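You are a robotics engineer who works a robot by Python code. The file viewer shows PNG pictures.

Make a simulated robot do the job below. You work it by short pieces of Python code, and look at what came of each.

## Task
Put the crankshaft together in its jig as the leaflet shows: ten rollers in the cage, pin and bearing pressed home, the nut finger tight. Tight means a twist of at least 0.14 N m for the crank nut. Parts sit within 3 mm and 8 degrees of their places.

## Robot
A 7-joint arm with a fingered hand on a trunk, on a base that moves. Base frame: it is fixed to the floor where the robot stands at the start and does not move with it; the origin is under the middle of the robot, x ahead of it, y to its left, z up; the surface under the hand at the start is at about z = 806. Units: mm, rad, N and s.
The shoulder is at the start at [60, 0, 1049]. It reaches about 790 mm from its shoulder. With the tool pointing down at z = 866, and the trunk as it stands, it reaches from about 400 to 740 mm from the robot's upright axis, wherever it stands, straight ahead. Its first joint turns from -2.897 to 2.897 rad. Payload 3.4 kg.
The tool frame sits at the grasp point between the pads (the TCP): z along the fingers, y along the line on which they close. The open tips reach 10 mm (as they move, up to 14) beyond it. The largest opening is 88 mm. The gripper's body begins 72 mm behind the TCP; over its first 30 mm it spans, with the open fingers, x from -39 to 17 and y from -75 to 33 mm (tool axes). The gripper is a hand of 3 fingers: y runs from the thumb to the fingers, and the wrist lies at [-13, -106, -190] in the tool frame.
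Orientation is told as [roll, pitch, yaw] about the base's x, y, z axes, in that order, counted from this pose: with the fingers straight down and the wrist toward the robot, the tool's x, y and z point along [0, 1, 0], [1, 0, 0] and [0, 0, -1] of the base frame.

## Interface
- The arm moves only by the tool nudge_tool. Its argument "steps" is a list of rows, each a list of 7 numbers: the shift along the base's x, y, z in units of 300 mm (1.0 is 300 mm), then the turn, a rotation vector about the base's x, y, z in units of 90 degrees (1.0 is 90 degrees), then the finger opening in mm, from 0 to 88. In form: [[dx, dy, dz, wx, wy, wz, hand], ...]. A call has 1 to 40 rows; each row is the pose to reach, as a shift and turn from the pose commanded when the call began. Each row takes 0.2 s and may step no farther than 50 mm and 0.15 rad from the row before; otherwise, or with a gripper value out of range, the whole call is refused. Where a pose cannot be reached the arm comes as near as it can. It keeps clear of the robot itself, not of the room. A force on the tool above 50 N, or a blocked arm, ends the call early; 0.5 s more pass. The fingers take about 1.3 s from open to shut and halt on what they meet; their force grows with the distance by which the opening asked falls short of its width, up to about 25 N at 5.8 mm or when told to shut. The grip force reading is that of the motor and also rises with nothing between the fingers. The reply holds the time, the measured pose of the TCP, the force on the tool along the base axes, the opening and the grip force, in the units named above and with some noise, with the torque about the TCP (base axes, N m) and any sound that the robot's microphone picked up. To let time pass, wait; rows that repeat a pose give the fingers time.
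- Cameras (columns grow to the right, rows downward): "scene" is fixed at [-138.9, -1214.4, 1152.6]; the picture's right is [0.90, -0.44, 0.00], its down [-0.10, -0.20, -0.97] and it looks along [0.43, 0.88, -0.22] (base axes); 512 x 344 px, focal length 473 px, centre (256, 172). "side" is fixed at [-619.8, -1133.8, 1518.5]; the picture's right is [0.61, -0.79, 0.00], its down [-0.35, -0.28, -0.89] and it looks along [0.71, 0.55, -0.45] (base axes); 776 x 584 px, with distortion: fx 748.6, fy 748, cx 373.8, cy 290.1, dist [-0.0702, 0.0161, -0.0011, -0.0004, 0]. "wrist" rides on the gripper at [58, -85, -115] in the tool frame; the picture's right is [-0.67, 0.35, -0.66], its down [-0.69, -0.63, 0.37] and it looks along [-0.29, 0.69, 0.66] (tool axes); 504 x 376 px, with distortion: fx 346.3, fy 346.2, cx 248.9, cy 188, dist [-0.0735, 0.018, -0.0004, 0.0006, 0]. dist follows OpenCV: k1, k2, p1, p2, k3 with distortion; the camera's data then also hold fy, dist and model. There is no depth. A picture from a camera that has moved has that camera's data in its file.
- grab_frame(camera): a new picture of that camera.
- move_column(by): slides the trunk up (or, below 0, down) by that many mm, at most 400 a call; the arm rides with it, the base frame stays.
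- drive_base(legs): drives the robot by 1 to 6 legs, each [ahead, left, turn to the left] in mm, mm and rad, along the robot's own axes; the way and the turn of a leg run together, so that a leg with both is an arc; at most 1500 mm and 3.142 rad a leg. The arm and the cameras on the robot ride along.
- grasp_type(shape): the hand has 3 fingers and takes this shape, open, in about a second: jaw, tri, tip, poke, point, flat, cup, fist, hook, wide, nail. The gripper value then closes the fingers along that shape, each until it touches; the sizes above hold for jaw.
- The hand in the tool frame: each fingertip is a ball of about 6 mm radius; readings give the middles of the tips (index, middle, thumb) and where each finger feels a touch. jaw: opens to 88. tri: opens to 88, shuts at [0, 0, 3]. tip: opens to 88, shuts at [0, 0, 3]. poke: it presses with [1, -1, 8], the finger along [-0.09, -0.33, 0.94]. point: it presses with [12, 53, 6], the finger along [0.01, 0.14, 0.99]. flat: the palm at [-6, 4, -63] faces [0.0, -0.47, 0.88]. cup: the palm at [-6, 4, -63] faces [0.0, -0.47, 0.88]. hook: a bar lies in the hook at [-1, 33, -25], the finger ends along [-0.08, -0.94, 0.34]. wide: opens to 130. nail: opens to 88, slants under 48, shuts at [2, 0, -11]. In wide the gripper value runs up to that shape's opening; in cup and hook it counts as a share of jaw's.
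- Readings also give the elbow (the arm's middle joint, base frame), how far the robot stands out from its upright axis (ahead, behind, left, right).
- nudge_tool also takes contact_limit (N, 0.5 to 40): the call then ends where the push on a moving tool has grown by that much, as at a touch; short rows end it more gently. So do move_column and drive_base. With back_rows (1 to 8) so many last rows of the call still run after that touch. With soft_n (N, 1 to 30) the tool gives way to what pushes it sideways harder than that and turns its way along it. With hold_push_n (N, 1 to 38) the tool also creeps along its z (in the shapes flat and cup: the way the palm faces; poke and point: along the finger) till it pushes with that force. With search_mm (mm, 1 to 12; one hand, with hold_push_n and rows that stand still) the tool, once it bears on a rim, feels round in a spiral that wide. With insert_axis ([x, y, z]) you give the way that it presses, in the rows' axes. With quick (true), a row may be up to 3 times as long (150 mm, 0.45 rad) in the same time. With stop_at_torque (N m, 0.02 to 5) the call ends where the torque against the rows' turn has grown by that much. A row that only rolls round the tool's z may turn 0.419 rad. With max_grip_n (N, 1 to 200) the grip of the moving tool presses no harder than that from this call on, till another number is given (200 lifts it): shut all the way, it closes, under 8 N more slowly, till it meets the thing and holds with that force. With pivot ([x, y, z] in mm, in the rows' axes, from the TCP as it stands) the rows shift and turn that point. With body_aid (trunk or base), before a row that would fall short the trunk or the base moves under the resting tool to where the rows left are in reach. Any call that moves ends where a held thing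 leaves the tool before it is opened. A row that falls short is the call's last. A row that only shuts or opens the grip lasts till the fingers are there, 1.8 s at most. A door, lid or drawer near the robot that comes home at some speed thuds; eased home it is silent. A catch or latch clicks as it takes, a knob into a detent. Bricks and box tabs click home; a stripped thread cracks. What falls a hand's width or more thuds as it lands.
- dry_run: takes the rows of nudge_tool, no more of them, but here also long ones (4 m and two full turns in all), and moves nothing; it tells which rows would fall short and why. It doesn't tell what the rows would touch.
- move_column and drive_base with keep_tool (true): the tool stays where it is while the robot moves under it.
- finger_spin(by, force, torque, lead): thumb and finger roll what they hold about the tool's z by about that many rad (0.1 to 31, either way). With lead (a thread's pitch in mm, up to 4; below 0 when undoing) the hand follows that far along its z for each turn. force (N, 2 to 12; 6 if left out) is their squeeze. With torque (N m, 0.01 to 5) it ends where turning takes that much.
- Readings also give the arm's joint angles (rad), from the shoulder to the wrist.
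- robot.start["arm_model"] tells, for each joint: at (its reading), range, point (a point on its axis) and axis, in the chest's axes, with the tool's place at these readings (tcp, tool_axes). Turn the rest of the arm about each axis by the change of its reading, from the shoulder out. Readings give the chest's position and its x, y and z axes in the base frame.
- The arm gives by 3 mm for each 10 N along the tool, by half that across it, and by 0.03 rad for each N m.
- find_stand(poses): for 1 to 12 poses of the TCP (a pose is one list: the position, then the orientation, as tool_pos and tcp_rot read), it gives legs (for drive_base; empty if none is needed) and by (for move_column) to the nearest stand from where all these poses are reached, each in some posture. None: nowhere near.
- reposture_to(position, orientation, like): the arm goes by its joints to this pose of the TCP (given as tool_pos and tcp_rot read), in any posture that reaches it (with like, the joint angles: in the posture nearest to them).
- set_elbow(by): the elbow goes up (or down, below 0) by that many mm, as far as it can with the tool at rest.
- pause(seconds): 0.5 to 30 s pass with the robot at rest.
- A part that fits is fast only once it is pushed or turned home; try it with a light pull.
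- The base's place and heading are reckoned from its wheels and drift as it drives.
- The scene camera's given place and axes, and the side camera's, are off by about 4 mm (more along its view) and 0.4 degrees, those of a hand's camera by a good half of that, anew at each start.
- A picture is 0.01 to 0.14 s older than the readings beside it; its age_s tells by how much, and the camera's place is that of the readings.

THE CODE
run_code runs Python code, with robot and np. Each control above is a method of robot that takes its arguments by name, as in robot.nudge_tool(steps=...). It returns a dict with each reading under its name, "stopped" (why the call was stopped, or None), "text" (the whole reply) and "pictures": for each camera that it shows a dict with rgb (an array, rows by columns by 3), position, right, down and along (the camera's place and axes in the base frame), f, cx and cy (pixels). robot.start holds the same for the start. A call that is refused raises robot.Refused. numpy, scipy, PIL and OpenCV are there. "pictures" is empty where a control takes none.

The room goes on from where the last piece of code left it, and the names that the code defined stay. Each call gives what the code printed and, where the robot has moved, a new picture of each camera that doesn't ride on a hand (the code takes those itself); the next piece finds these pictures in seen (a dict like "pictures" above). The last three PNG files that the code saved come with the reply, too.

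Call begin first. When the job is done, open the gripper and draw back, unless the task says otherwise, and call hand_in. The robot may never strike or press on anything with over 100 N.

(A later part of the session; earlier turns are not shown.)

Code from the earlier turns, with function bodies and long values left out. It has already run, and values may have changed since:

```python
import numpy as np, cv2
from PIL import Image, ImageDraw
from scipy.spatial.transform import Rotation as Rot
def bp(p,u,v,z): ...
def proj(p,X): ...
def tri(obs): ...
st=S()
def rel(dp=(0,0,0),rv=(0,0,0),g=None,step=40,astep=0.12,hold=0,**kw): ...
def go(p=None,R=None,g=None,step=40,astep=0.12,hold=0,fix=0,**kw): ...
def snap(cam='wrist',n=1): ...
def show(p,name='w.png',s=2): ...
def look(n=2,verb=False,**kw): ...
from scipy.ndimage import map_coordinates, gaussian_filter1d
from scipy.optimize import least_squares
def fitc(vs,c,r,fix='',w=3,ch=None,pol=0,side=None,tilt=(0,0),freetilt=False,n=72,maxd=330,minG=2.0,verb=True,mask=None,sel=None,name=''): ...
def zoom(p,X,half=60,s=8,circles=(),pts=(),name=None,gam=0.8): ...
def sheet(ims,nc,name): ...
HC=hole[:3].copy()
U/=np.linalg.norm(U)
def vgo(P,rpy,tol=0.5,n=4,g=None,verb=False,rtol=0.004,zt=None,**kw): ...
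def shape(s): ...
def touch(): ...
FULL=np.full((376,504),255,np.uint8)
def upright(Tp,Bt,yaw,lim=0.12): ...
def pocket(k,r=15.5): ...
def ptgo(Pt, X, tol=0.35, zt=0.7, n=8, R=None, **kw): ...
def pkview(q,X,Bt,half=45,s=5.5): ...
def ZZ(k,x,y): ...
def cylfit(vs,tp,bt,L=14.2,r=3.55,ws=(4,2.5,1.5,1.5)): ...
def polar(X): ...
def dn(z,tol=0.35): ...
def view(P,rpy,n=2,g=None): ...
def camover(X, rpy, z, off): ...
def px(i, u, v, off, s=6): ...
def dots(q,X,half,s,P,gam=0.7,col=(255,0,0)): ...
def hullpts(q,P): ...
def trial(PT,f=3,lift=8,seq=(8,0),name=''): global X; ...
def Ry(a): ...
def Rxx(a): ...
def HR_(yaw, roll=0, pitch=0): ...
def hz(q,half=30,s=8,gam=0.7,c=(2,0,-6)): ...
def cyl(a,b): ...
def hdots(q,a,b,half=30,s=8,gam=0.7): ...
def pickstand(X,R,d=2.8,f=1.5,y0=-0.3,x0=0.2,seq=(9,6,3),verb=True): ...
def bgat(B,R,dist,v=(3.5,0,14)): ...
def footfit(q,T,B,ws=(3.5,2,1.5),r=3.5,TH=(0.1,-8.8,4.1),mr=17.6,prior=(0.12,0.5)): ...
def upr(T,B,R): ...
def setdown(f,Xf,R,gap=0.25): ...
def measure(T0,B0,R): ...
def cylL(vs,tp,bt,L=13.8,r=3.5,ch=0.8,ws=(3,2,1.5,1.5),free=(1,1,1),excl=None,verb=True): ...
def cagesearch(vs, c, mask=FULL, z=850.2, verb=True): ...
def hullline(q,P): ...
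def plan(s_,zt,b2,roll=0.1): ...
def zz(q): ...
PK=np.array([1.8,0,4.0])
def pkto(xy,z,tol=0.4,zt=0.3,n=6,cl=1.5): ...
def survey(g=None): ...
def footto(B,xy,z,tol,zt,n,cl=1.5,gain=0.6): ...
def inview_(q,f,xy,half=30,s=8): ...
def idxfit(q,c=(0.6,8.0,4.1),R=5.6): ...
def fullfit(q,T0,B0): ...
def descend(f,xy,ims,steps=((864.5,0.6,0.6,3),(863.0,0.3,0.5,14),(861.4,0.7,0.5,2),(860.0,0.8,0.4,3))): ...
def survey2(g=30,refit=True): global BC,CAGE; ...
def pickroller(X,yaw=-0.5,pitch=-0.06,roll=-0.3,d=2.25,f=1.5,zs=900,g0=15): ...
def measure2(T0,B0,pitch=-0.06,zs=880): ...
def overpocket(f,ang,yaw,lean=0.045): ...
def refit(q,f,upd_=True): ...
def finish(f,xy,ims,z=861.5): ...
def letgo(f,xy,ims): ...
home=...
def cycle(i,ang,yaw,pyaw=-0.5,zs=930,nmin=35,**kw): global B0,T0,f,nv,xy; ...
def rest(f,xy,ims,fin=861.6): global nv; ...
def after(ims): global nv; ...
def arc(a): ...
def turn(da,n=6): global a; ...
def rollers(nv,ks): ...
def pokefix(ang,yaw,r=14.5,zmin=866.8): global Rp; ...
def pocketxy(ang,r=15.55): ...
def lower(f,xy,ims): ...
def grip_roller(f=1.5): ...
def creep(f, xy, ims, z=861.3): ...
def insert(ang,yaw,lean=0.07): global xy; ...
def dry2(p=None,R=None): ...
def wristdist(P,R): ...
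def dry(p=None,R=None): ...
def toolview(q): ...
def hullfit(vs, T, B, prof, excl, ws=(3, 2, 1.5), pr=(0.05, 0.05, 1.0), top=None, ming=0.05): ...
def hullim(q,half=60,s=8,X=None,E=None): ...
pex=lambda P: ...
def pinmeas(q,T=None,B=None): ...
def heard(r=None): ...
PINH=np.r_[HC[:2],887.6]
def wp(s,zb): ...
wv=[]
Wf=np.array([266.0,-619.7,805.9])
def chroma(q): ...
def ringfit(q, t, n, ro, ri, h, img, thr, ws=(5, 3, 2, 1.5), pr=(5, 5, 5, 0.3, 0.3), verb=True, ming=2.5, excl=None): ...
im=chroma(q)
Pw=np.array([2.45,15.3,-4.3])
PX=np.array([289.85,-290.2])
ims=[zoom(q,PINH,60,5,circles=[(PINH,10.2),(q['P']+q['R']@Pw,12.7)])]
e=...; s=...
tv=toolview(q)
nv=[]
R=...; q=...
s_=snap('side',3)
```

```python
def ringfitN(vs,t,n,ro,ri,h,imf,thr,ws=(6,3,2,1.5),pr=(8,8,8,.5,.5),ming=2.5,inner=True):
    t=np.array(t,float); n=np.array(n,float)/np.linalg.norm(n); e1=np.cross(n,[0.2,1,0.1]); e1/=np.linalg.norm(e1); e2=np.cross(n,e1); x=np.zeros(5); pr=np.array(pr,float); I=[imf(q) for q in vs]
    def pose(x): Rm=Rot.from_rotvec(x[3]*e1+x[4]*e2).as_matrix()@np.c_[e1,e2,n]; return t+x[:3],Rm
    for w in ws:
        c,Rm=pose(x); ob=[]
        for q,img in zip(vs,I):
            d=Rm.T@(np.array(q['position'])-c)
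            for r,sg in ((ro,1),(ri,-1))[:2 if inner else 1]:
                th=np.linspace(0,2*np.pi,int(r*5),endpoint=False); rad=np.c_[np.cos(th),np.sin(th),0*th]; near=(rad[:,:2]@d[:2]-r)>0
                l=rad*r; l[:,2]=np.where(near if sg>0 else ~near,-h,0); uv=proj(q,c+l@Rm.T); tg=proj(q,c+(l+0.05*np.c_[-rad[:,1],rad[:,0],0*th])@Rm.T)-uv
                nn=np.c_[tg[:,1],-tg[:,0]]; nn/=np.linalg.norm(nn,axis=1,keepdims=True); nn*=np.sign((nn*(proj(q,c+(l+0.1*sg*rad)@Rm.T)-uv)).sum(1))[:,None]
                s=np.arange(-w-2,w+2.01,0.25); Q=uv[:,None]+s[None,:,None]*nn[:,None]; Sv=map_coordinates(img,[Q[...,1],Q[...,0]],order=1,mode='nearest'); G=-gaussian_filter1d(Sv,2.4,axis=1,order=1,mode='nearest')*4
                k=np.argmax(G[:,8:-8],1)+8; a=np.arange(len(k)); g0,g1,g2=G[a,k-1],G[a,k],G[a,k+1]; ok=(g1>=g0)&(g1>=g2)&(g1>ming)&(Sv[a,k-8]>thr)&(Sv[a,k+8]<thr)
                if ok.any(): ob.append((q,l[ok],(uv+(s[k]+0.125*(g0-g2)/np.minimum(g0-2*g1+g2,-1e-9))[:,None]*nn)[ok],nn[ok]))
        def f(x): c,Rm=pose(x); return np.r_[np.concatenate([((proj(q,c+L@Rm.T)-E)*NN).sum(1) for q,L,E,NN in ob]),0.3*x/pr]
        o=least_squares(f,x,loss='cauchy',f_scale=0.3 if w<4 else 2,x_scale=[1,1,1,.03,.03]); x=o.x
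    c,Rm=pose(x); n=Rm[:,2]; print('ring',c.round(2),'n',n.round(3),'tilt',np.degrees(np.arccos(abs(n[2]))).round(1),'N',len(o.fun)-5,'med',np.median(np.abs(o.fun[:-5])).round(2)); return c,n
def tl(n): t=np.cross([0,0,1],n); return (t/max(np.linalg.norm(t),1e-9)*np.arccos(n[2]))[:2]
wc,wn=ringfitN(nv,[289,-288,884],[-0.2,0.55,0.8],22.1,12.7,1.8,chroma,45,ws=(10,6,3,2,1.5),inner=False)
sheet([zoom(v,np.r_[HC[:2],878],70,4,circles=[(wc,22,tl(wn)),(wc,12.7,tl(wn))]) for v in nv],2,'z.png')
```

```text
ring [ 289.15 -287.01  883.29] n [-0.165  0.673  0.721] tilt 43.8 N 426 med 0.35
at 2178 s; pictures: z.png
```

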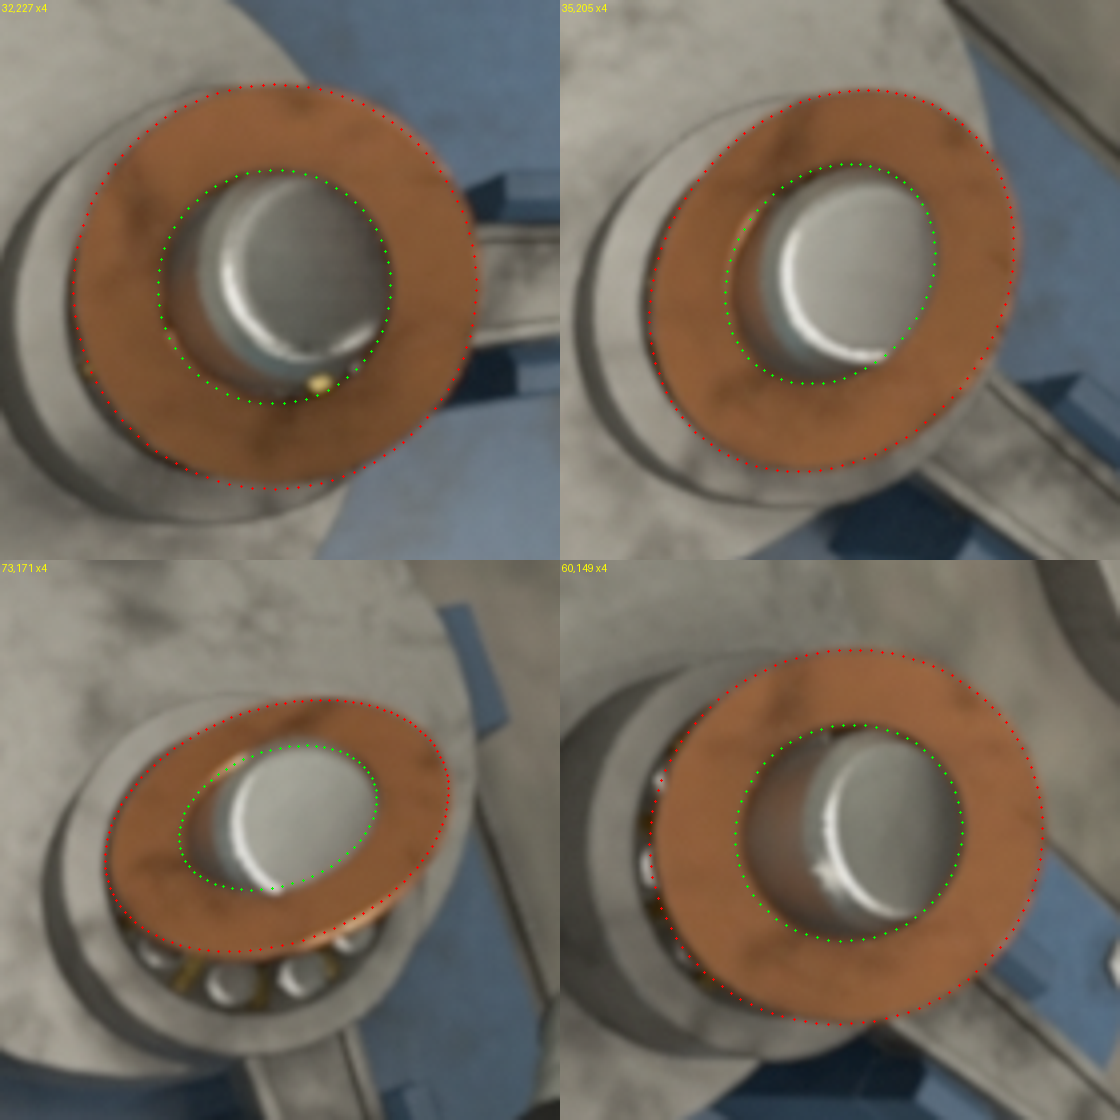

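```python
d=np.r_[wn[:2]/np.linalg.norm(wn[:2]),0]; R=HR_(-0.3,0,0)
go([290,-295,935],R,step=20,hold=1); shape('poke')
def wp(s,zb): return np.r_[PX+s*d[:2],zb+5.6]
q,e,s=ptgo(PK,wp(3,897),tol=0.6,zt=1.5,n=3,step=8,contact_limit=2); print(e,s,q['n'])
q,e,s=ptgo(PK,wp(2.5,888.6),tol=0.5,zt=0.5,n=4,step=1.5,contact_limit=2); print(e,s,q['n'])
ims=[zoom(q,PINH,65,4)]
for s_,zb in ((-1,888.4),(-3.5,888.3),(-6,888.2)):
    q,e,s=ptgo(PK,wp(s_,zb),tol=0.8,zt=0.5,n=2,step=0.8,contact_limit=2); print(s_,e.round(1),s,q['n'],st.r.get('mean force',st.r['ft_force']),heard()); ims.append(zoom(q,PINH,65,4))
    if s: break
sheet(ims,2,'z.png')
```

```text
[-0.089 -0.246  0.715] None 259
[ 0.012  1.132 -0.267] stopped in row 7: the force on the tool changed by as much as was asked; the commanded pose now lies on the row's line, as far along as the tool got 259
-1 [-0.  -0.6 -0.4] None 263 [0.7, 1.6, 2.6] []
-3.5 [ 0.3 -1.6 -0.1] stopped in row 4: the force on the tool changed by as much as was asked; the commanded pose now lies on the row's line, as far along as the tool got 252 [-0.2, -0.4, 3.7] []
at 2188 s; pictures: scene, side, z.png
```

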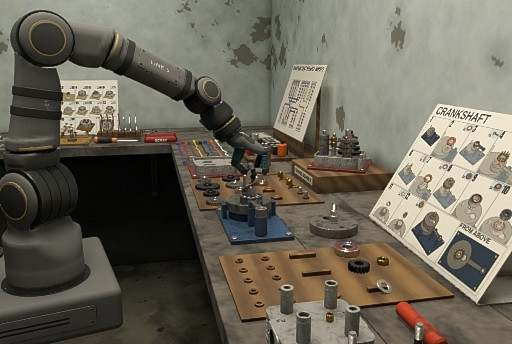

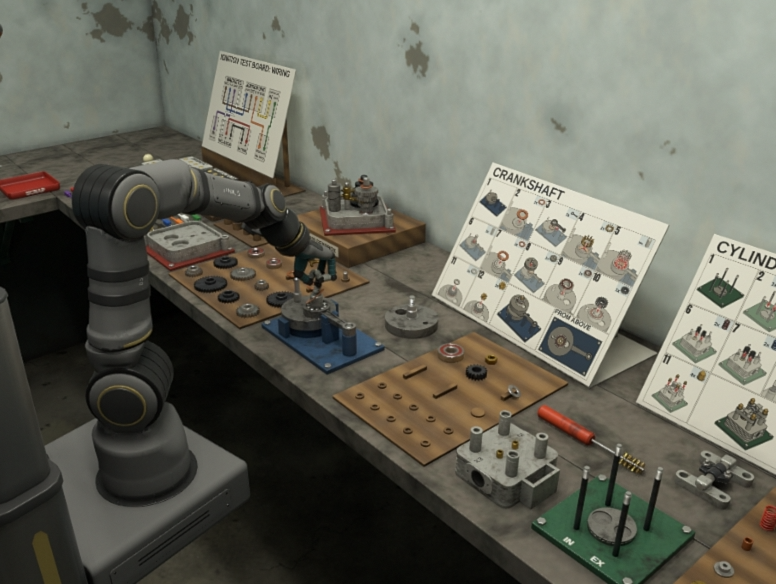

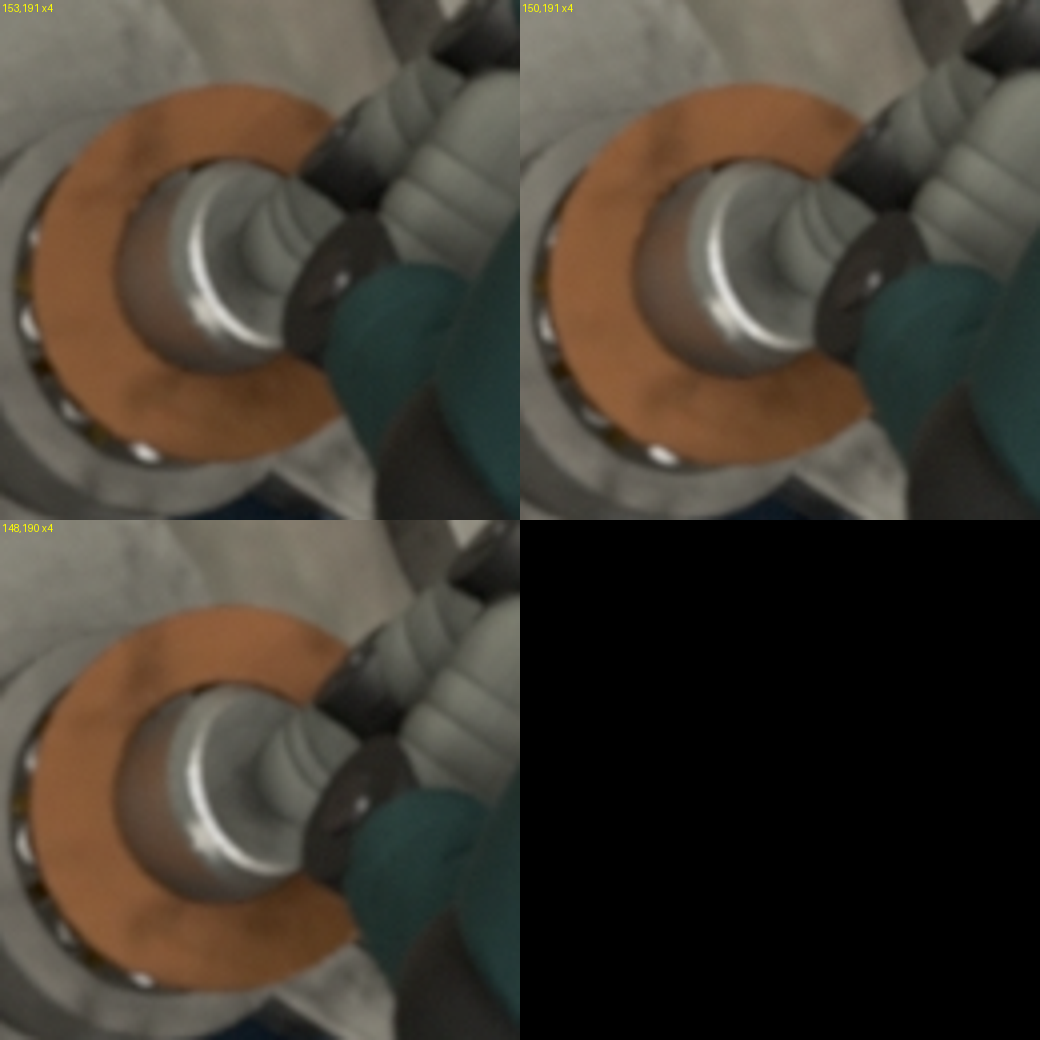

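```python
rel((0,0,2),step=1,hold=1); touch()
ims=[]
for s_,zb in ((-4,889.7),(-6,889.7),(-8,889.7),(-10,889.5)):
    q,e,s=ptgo(PK,wp(s_,zb),tol=0.8,zt=0.5,n=2,step=0.8,contact_limit=3); print(s_,e.round(1),s,q['n'],st.r.get('mean force',st.r['ft_force']),heard()); touch(); ims.append(zoom(q,PINH,65,4))
    if s: break
sheet(ims,2,'z.png'); s_=snap('side',3); zoom(s_,np.r_[HC[:2],875],30,14,name='z2.png')
```

```text
[] [[2.3, 1.4, 3.2], [-7.5, -3.2, -39.5], [5.2, -2.7, -33.9]]
-4 [-0.1  0.1 -0.4] None 250 [-0.1, 0.3, -0.2] []
    [] [[2.1, 0.2, 2.3], [-7.5, -3.2, -39.5], [5.2, -2.7, -33.9]]
-6 [ 0.3 -0.2 -0.2] None 255 [0.7, -0.2, -0.2] []
    [] [[2.1, 0.2, 2.3], [-7.5, -3.2, -39.5], [5.2, -2.7, -33.9]]
-8 [ 0.2 -0.2  0. ] None 262 [0.1, -0.5, -1.2] []
    [] [[2.1, 0.2, 2.3], [-7.5, -3.2, -39.5], [5.2, -2.7, -33.9]]
-10 [-0.6  1.1 -0.6] None 258 [-0.2, -0.5, 0.3] []
    [] [[2.1, 0.2, 2.3], [-7.5, -3.2, -39.5], [5.2, -2.7, -33.9]]
at 2195 s; pictures: scene, side, z.png, z2.png
```

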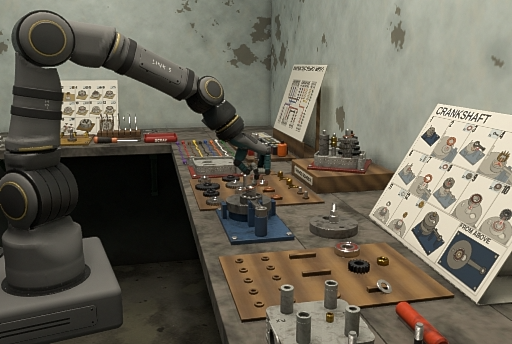

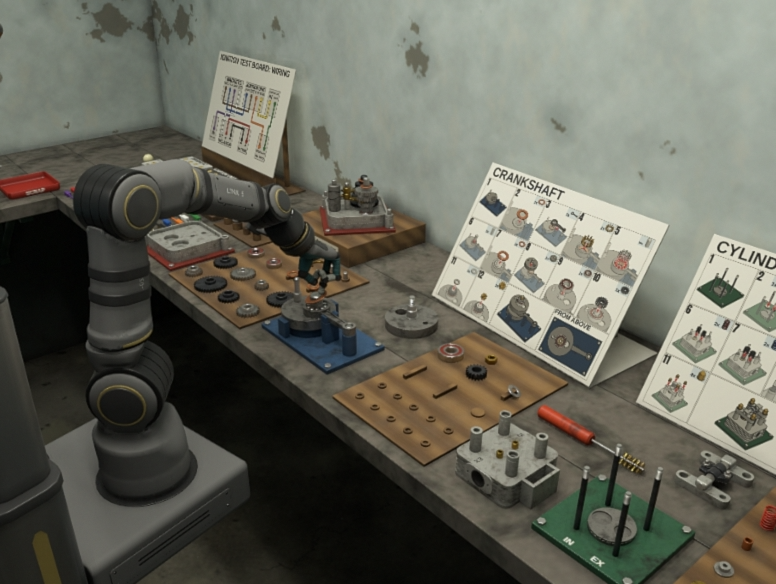

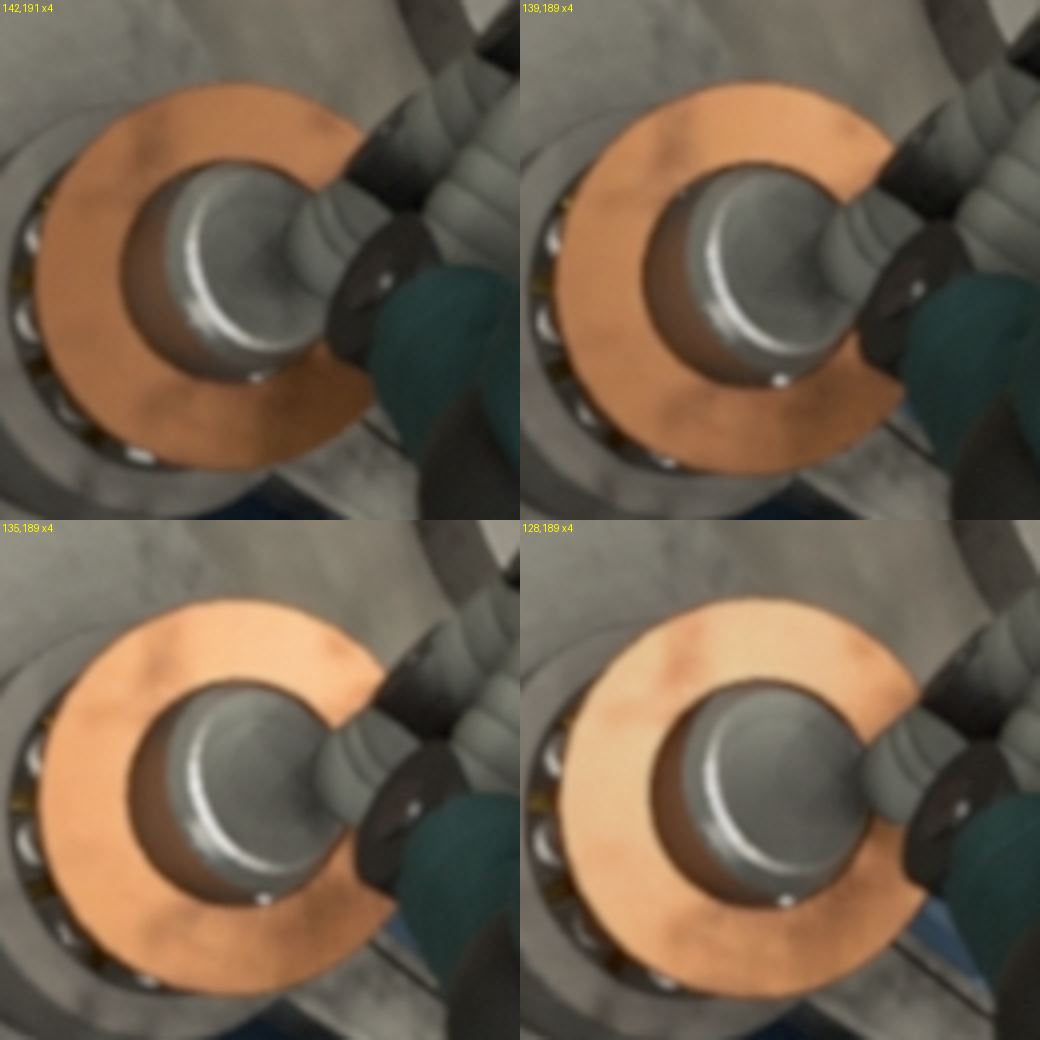

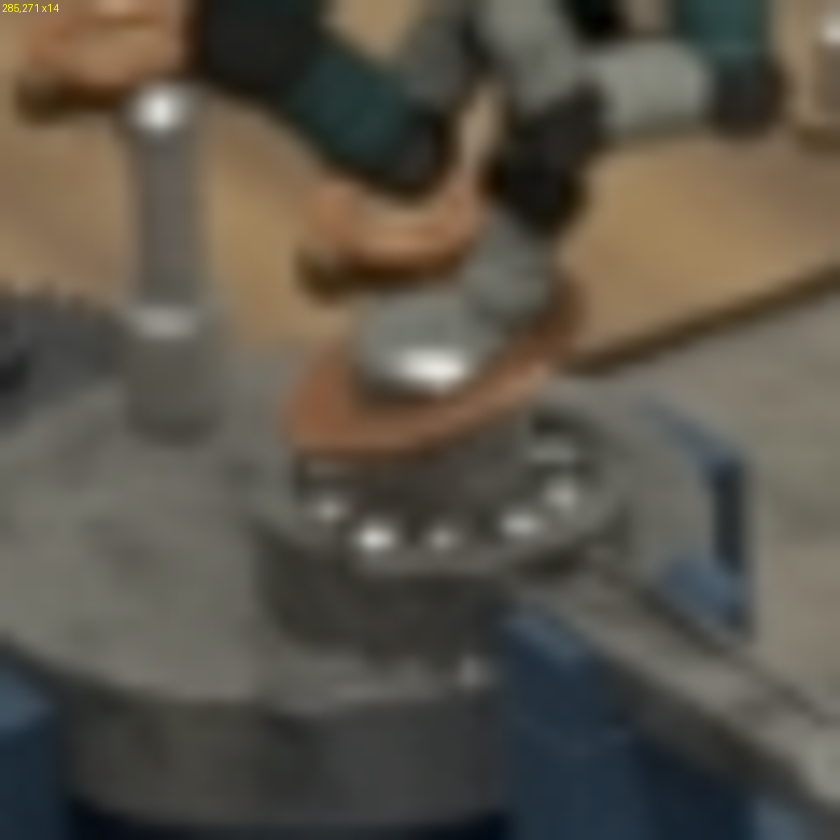

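```python
ims=[]
for s_,zb in ((-13,888.8),(-15.5,887),(-17.5,885),(-19,882.5)):
    q,e,s=ptgo(PK,wp(s_,zb),tol=0.8,zt=0.6,n=2,step=0.8,contact_limit=3); print(s_,e.round(1),s,q['n'],st.r.get('mean force',st.r['ft_force']),heard()); touch(); ims.append(zoom(q,PINH,65,4))
    if s: break
sheet(ims,2,'z.png'); s_=snap('side',3); zoom(s_,np.r_[HC[:2],875],30,14,name='z2.png')
```

```text
-13 [-0.3 -0.   0.3] None 264 [0.6, -0.1, 0.4] []
    [] [[1.8, 0.0, 1.5], [-7.5, -3.2, -39.5], [5.2, -2.7, -33.9]]
-15.5 [ 0.1 -0.7 -0.2] None 260 [-0.4, 0.1, 0.4] []
    [] [[1.6, -1.1, 1.4], [-7.5, -3.2, -39.5], [5.2, -2.7, -33.9]]
-17.5 [-1.   0.9  1. ] None 260 [-0.4, 0.3, -0.2] []
    [] [[2.4, 0.6, 2.4], [-7.5, -3.2, -39.5], [5.2, -2.7, -33.9]]
-19 [ 0.3 -0.2 -0.5] None 254 [-0.4, 0.8, -0.1] []
    [] [[1.7, -0.7, 1.8], [-7.5, -3.2, -39.5], [4.5, -3.1, -35.0]]
at 2203 s; pictures: scene, side, z.png, z2.png
```

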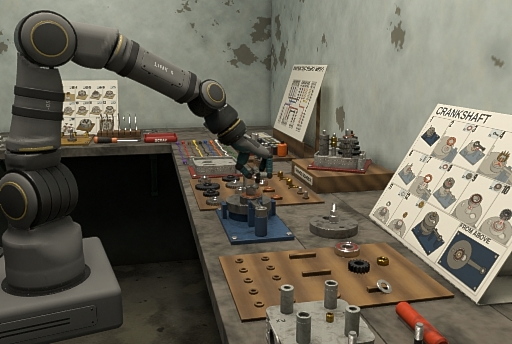

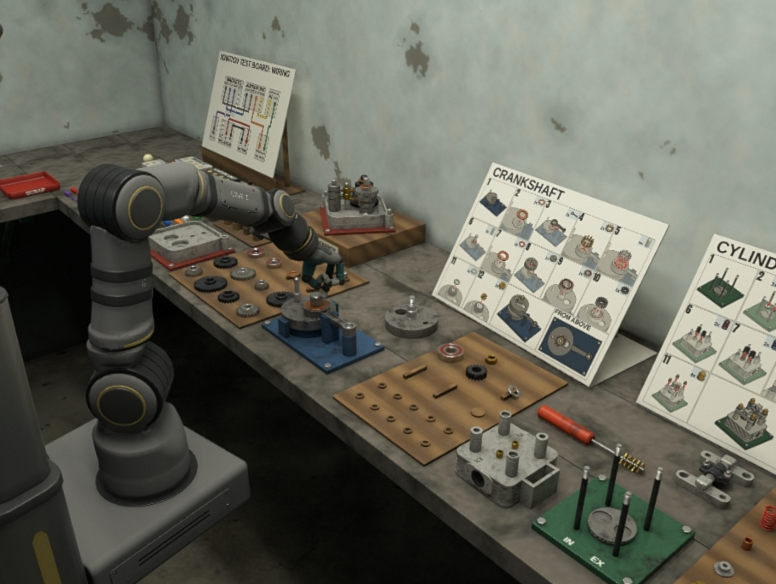

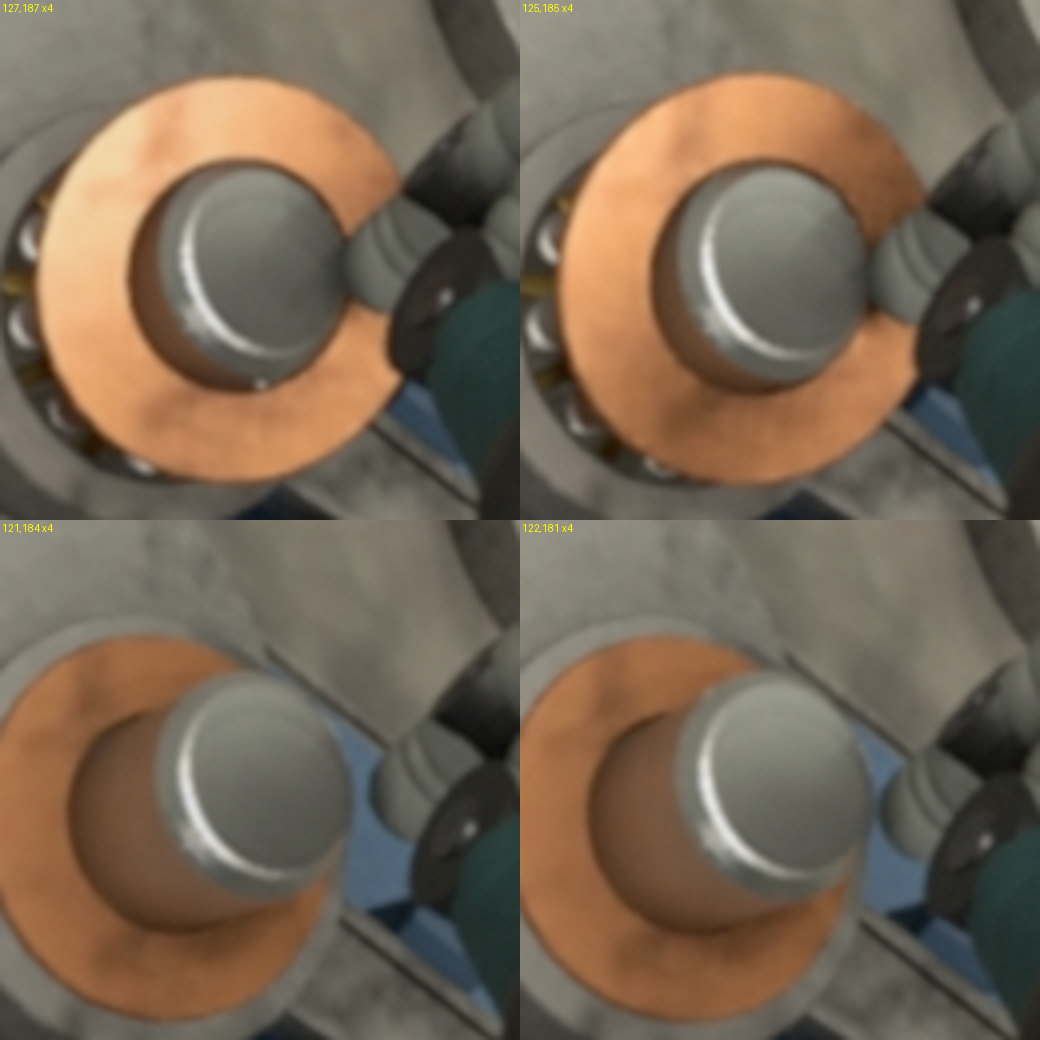

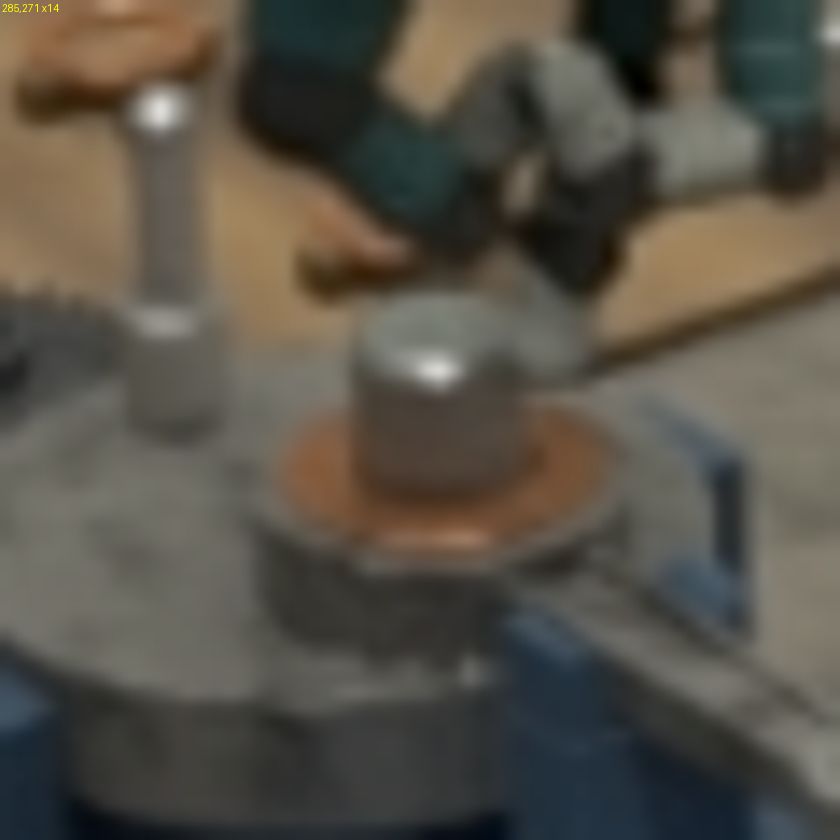

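```python
rel(-3*d,step=2); rel((0,0,45),step=10,hold=1)
nv=[]
for P,R in (([290,-328,930],HR_(-0.9,0,0)),([310,-325,930],HR_(-0.2,0,0.1)),([300,-305,930],HR_(0.4,0.1,0.1)),([275,-300,925],HR_(-0.4,-0.3,0))):
    q=view(P,R,n=2)
    if q: q['mask']=FULL; nv.append(q); print(q['n'])
wc,wn=ringfitN(nv,np.r_[PX,867.5],[0,0,1],22.1,12.7,1.8,chroma,45,ws=(3,2,1.5),inner=False)
JV=nv
go([330,-380,950],HR_(-0.4,0,0),step=20,hold=1)
uv_=[]
for P,R in (([405,-420,935],HR_(-0.4,0,0)),([410,-450,935],HR_(-0.9,0,0)),([400,-390,935],HR_(0.2,0,0)),([380,-420,900],HR_(-0.3,-0.3,0))):
    q=view(P,R,n=3)
    if q: q['mask']=FULL; uv_.append(q); print(q['n'],q['sd'])
sheet([Image.fromarray(v['rgb']).resize((756,564),Image.BICUBIC) for v in uv_],2,'z.png')
```

```text
235
205
139
244
ring [ 290.52 -290.95  867.21] n [ 0.031 -0.045  0.999] tilt 3.1 N 406 med 0.28
154 [0.055 0.06  0.149]
171 [0.072 0.046 0.117]
66 [0.086 0.127 0.199]
153 [0.044 0.073 0.13 ]
at 2224 s; pictures: scene, side, z.png
```

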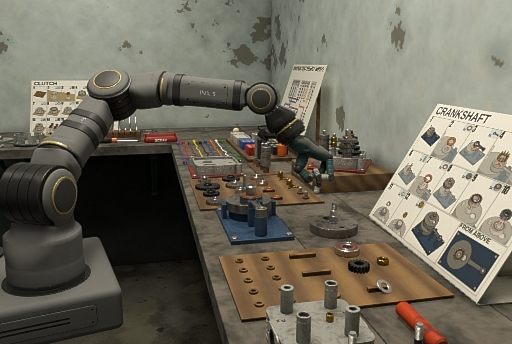

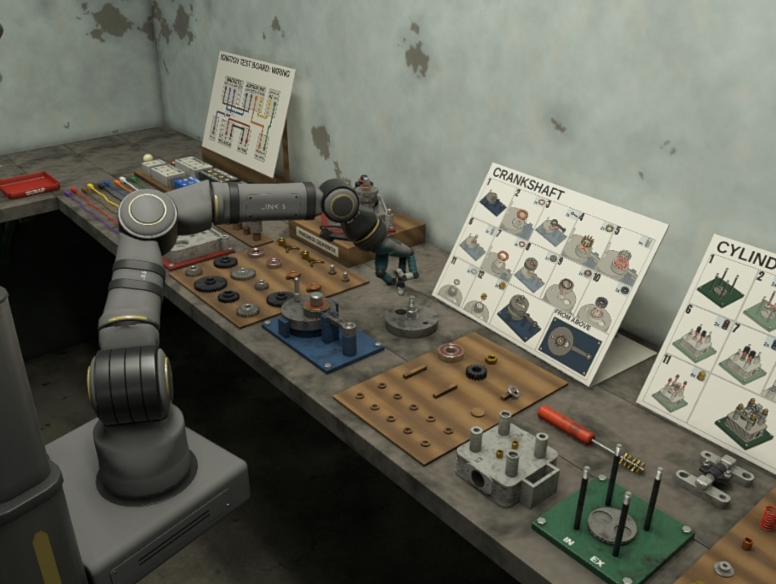

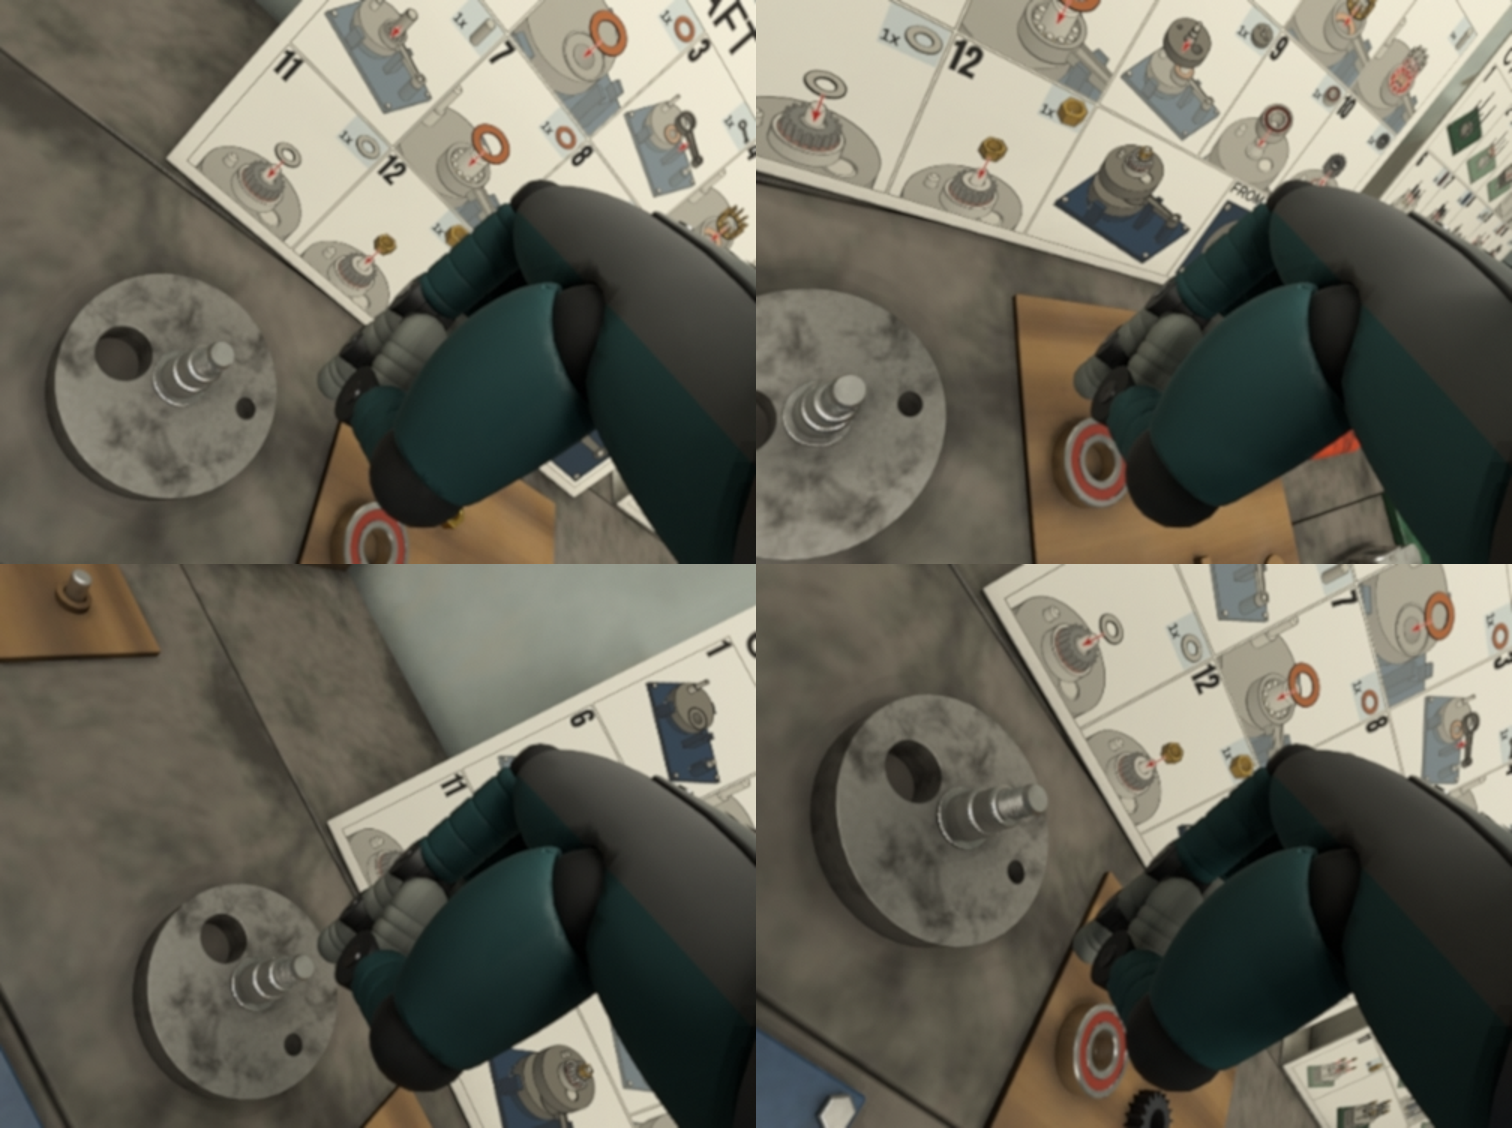

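```python
v=uv_[0]; ZU=820
c0=bp(v,165/1.5,385/1.5,ZU); print(c0)
for v in uv_: v['mask']=FULL
co=fitc(uv_,c0,52,fix='r',w=6,name='outer',side='far',mask=FULL)
v=uv_[0]
hb=fitc(uv_,bp(v,123/1.5,353/1.5,co[2]),12.5,w=4,pol=1,name='big',mask=FULL)
hs=fitc(uv_,bp(v,245/1.5,408/1.5,co[2]),5.3,w=3,pol=1,name='small',mask=FULL)
X,e=tri([(uv_[0],222/1.5,355/1.5),(uv_[1],(850-756)/1.5,390/1.5),(uv_[2],301/1.5,(966-564)/1.5),(uv_[3],(1035-756)/1.5,(798-564)/1.5)]); print(X,e)
tp=fitc(uv_,X,5.5,w=2,name='shaft top',mask=FULL)
sheet([zoom(v,np.r_[co[:2],835],90,4,circles=[(co[:3],co[3]),(hb[:3],hb[3]),(hs[:3],hs[3]),(tp[:3],tp[3])]) for v in uv_],2,'z.png')
dd=hb[:2]-hs[:2]; print(np.linalg.norm(dd),np.degrees(np.arctan2(dd[1],dd[0])),np.degrees(np.arctan2(U[1],U[0])))
```

```text
[ 427.499 -400.57   820.   ]
outer c [ 433.01 -406.26  818.47] r 52.0  views 4 n 127 med 0.13
big c [ 436.42 -379.6   818.69] r 12.32  views 4 n 235 med 0.11
small c [ 428.67 -441.98  818.85] r 5.37  views 4 n 288 med 0.08
[ 433.019 -406.587  860.708] [array([-0.6, -0.5]), array([-0.8,  0.2]), array([0.6, 0.6]), array([0.2, 0.5])]
shaft top c [ 433.16 -406.46  861.81] r 4.96  views 4 n 288 med 0.08
62.85830281315799 82.92108519287545 -102.91995175811122
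at 2224 s; pictures: z.png
```

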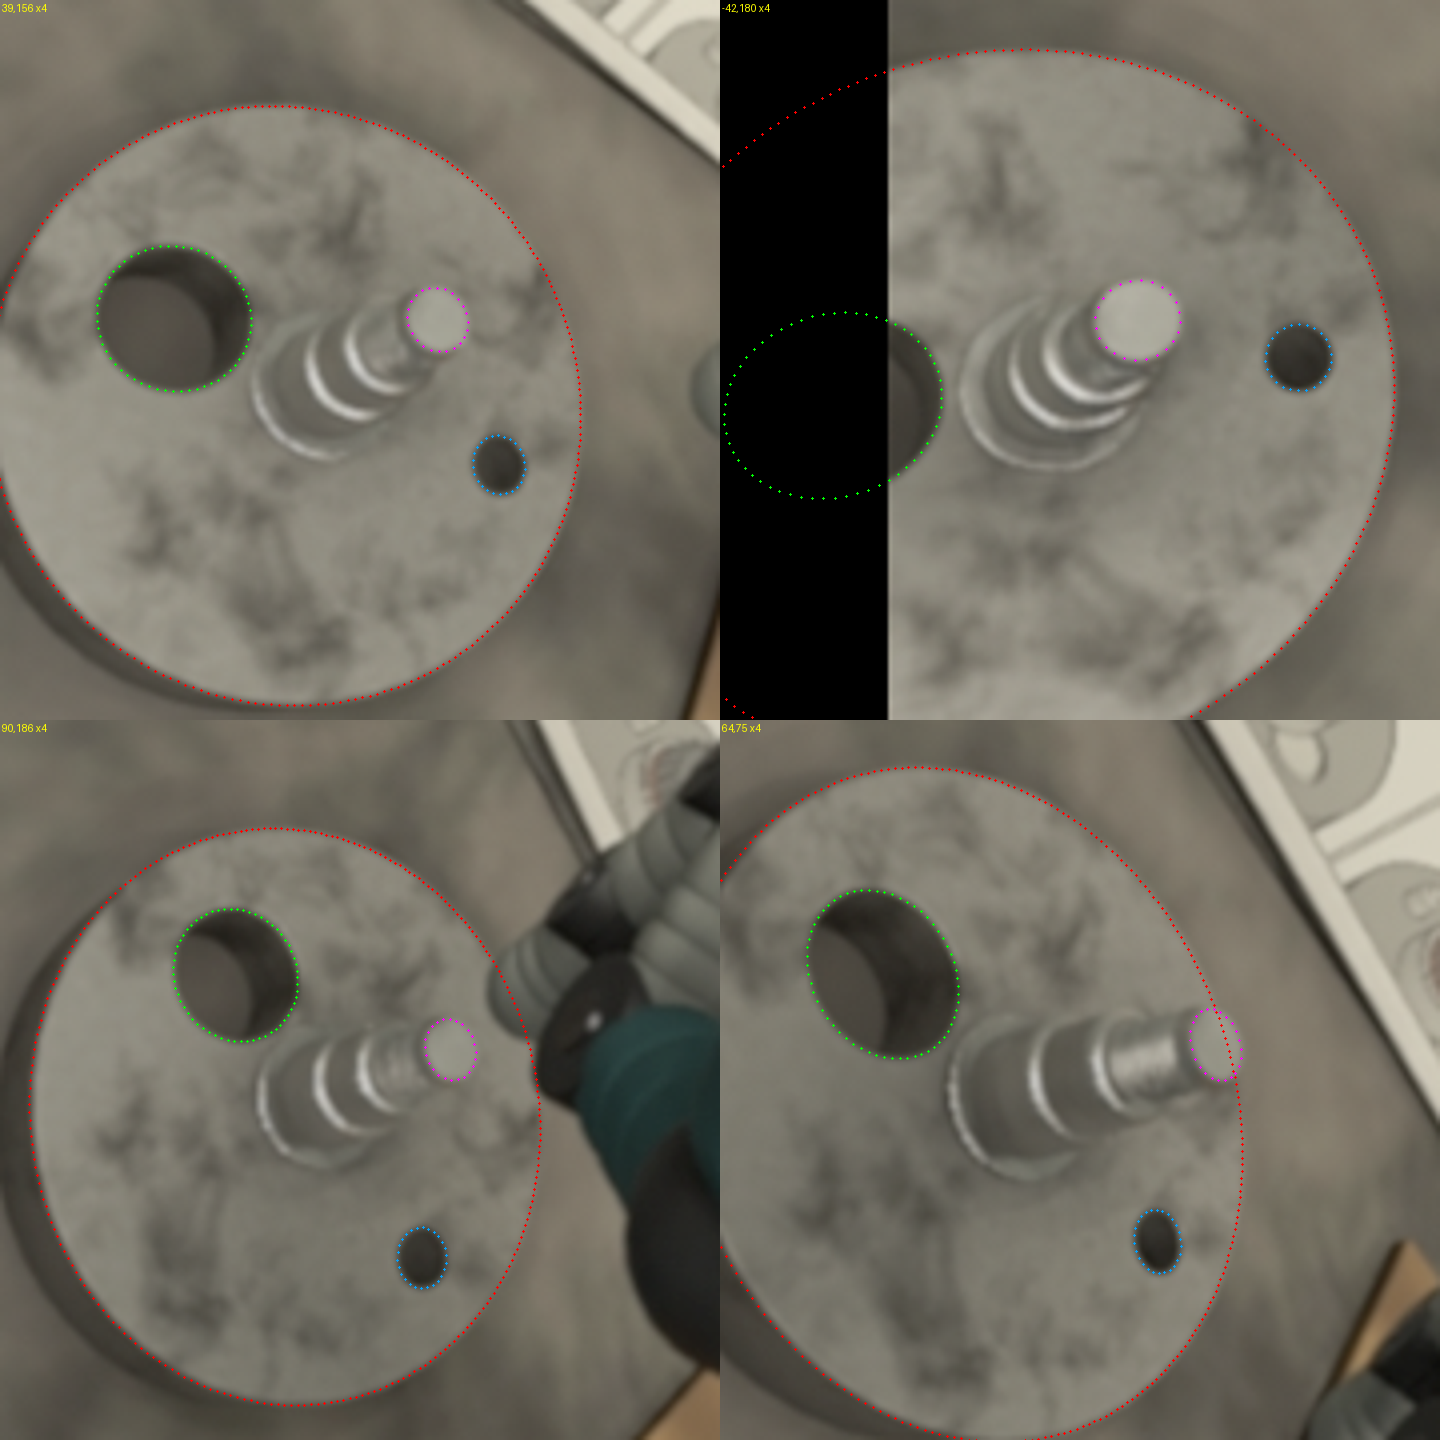

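```python
UC=np.array([433.05,-406.35,818.7]); UA=np.radians(82.92)
for yw in (-1.5,-1.2,-1.0,-0.7,0,0.5,0.7,0.9,1.2):
    R=HR_(yw,0,0); P=np.r_[UC[:2],834]
    print(yw,round(wristdist(P,R)),dry(P,R)[:70].replace('\n',' '))
v=uv_[3]
prof=[(1.5,12.5),(15,10),(27,8),(43,5)]
zoom(v,UC+[0,0,22],50,9,circles=[(UC+[0,0,h],r) for h,r in prof],name='z.png')
print(st.r['elbow'],st.r['joint angles'])
```

```text
-1.5 558 every row is in reach fingertips at the last pose, as now bent (base f
-1.2 528 every row is in reach fingertips at the last pose, as now bent (base f
-1.0 510 every row is in reach fingertips at the last pose, as now bent (base f
-0.7 490 every row is in reach fingertips at the last pose, as now bent (base f
0 482 every row is in reach fingertips at the last pose, as now bent (base f
0.5 512 every row is in reach fingertips at the last pose, as now bent (base f
0.7 530 every row is in reach fingertips at the last pose, as now bent (base f
0.9 550 would fall short: row 11 (row 11: joint 1 at its end (1 is at the shou
1.2 581 too stretched 581
[20.1, -192.3, 1087.2] [2.262, -0.904, 1.682, 1.56, 0.845, 0.789, -0.386]
at 2224 s; pictures: scene, side, z.png
```

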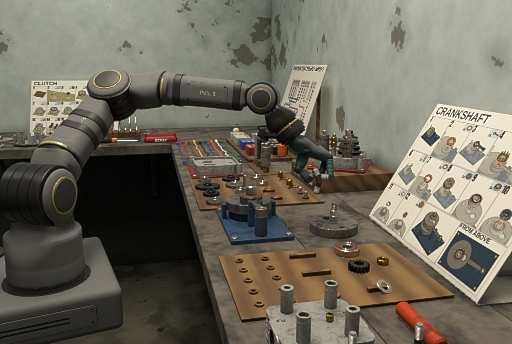

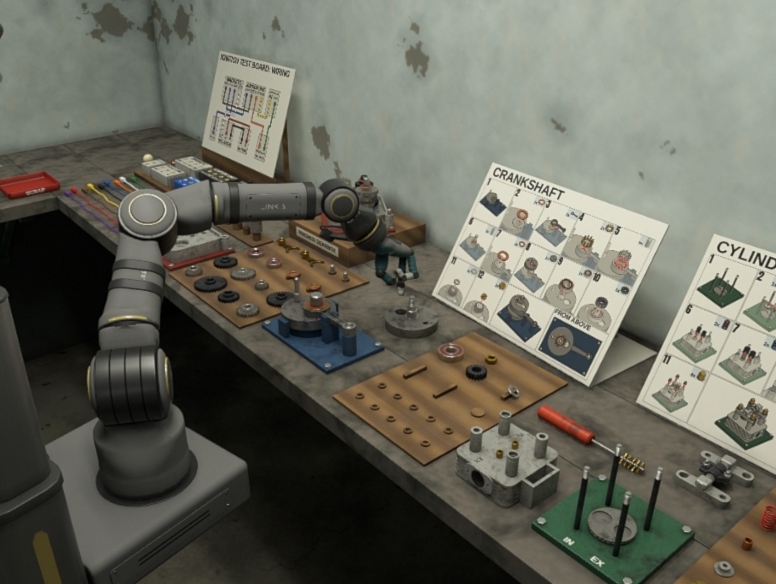

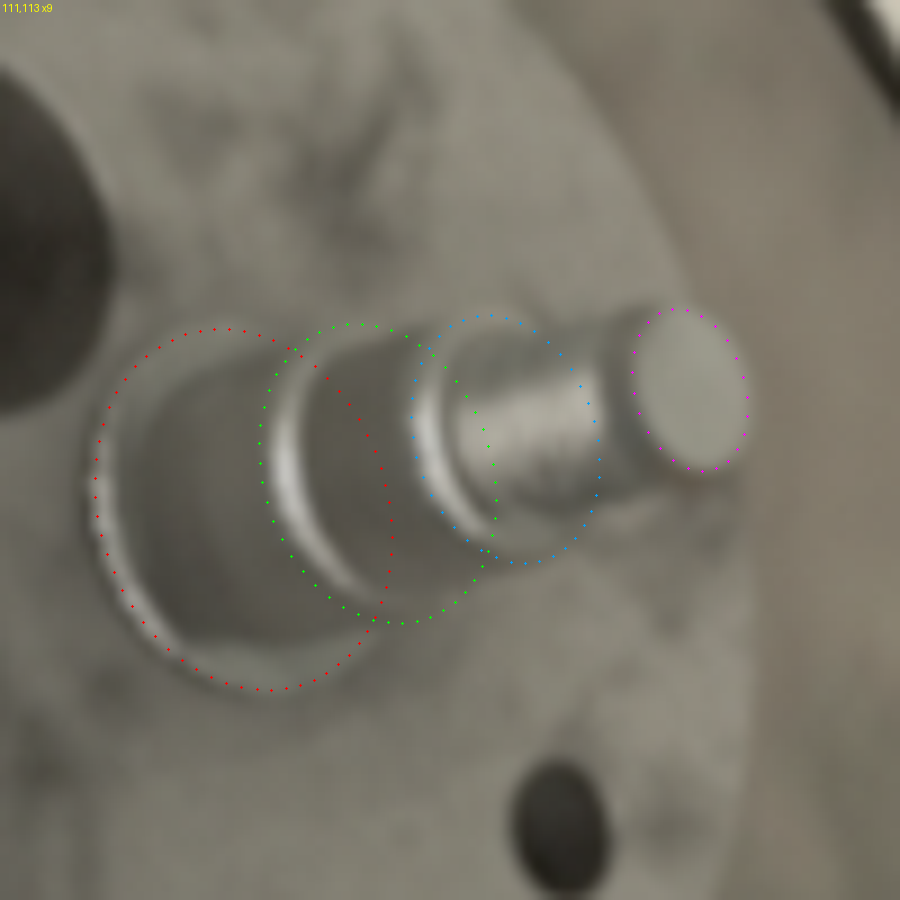

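```python
go([380,-420,950],HR_(-0.3,0,0),step=20,hold=1); home(); print(st.r['elbow'],st.r['joint angles'],st.p)
shape('tri'); rel(g=44,hold=3,max_grip_n=200)
R=HR_(-1.1,0,0); PS=np.array([0.3,0.4,4.1])
P=np.r_[UC[:2],900]-R@PS; assert dry(P,R).startswith('every'); go(P,R,step=20,astep=0.09,hold=1)
q=vgo(np.r_[UC[:2],878]-R@PS,R,tol=0.8,n=2,rtol=0.008,step=8)
q,e,s=ptgo(PS,UC+[0,0,10.8],tol=0.5,zt=0.7,n=4,step=6,contact_limit=4); print(e,s,q['n'],q['sd'])
show(q); print(st.r['elbow'])
```

```text
elbow [-94.0, -334.0, 1192.0]
[-94.0, -334.0, 1192.0] [0.429, 0.04, 0.342, 1.768, -0.209, 0.71, 0.325] [ 320.2 -379.8  959.6]
at [ 432.78 -406.21  881.52] rpy [-0.003  0.002 -1.102] err [-0.18  0.08  0.58] n 93 sd [0.06 0.07 0.13]
[-0.416  0.147 -0.647] None 35 [0.059 0.092 0.16 ]
[73.0, -333.2, 1090.5]
at 2239 s; pictures: scene, side, w.png
```

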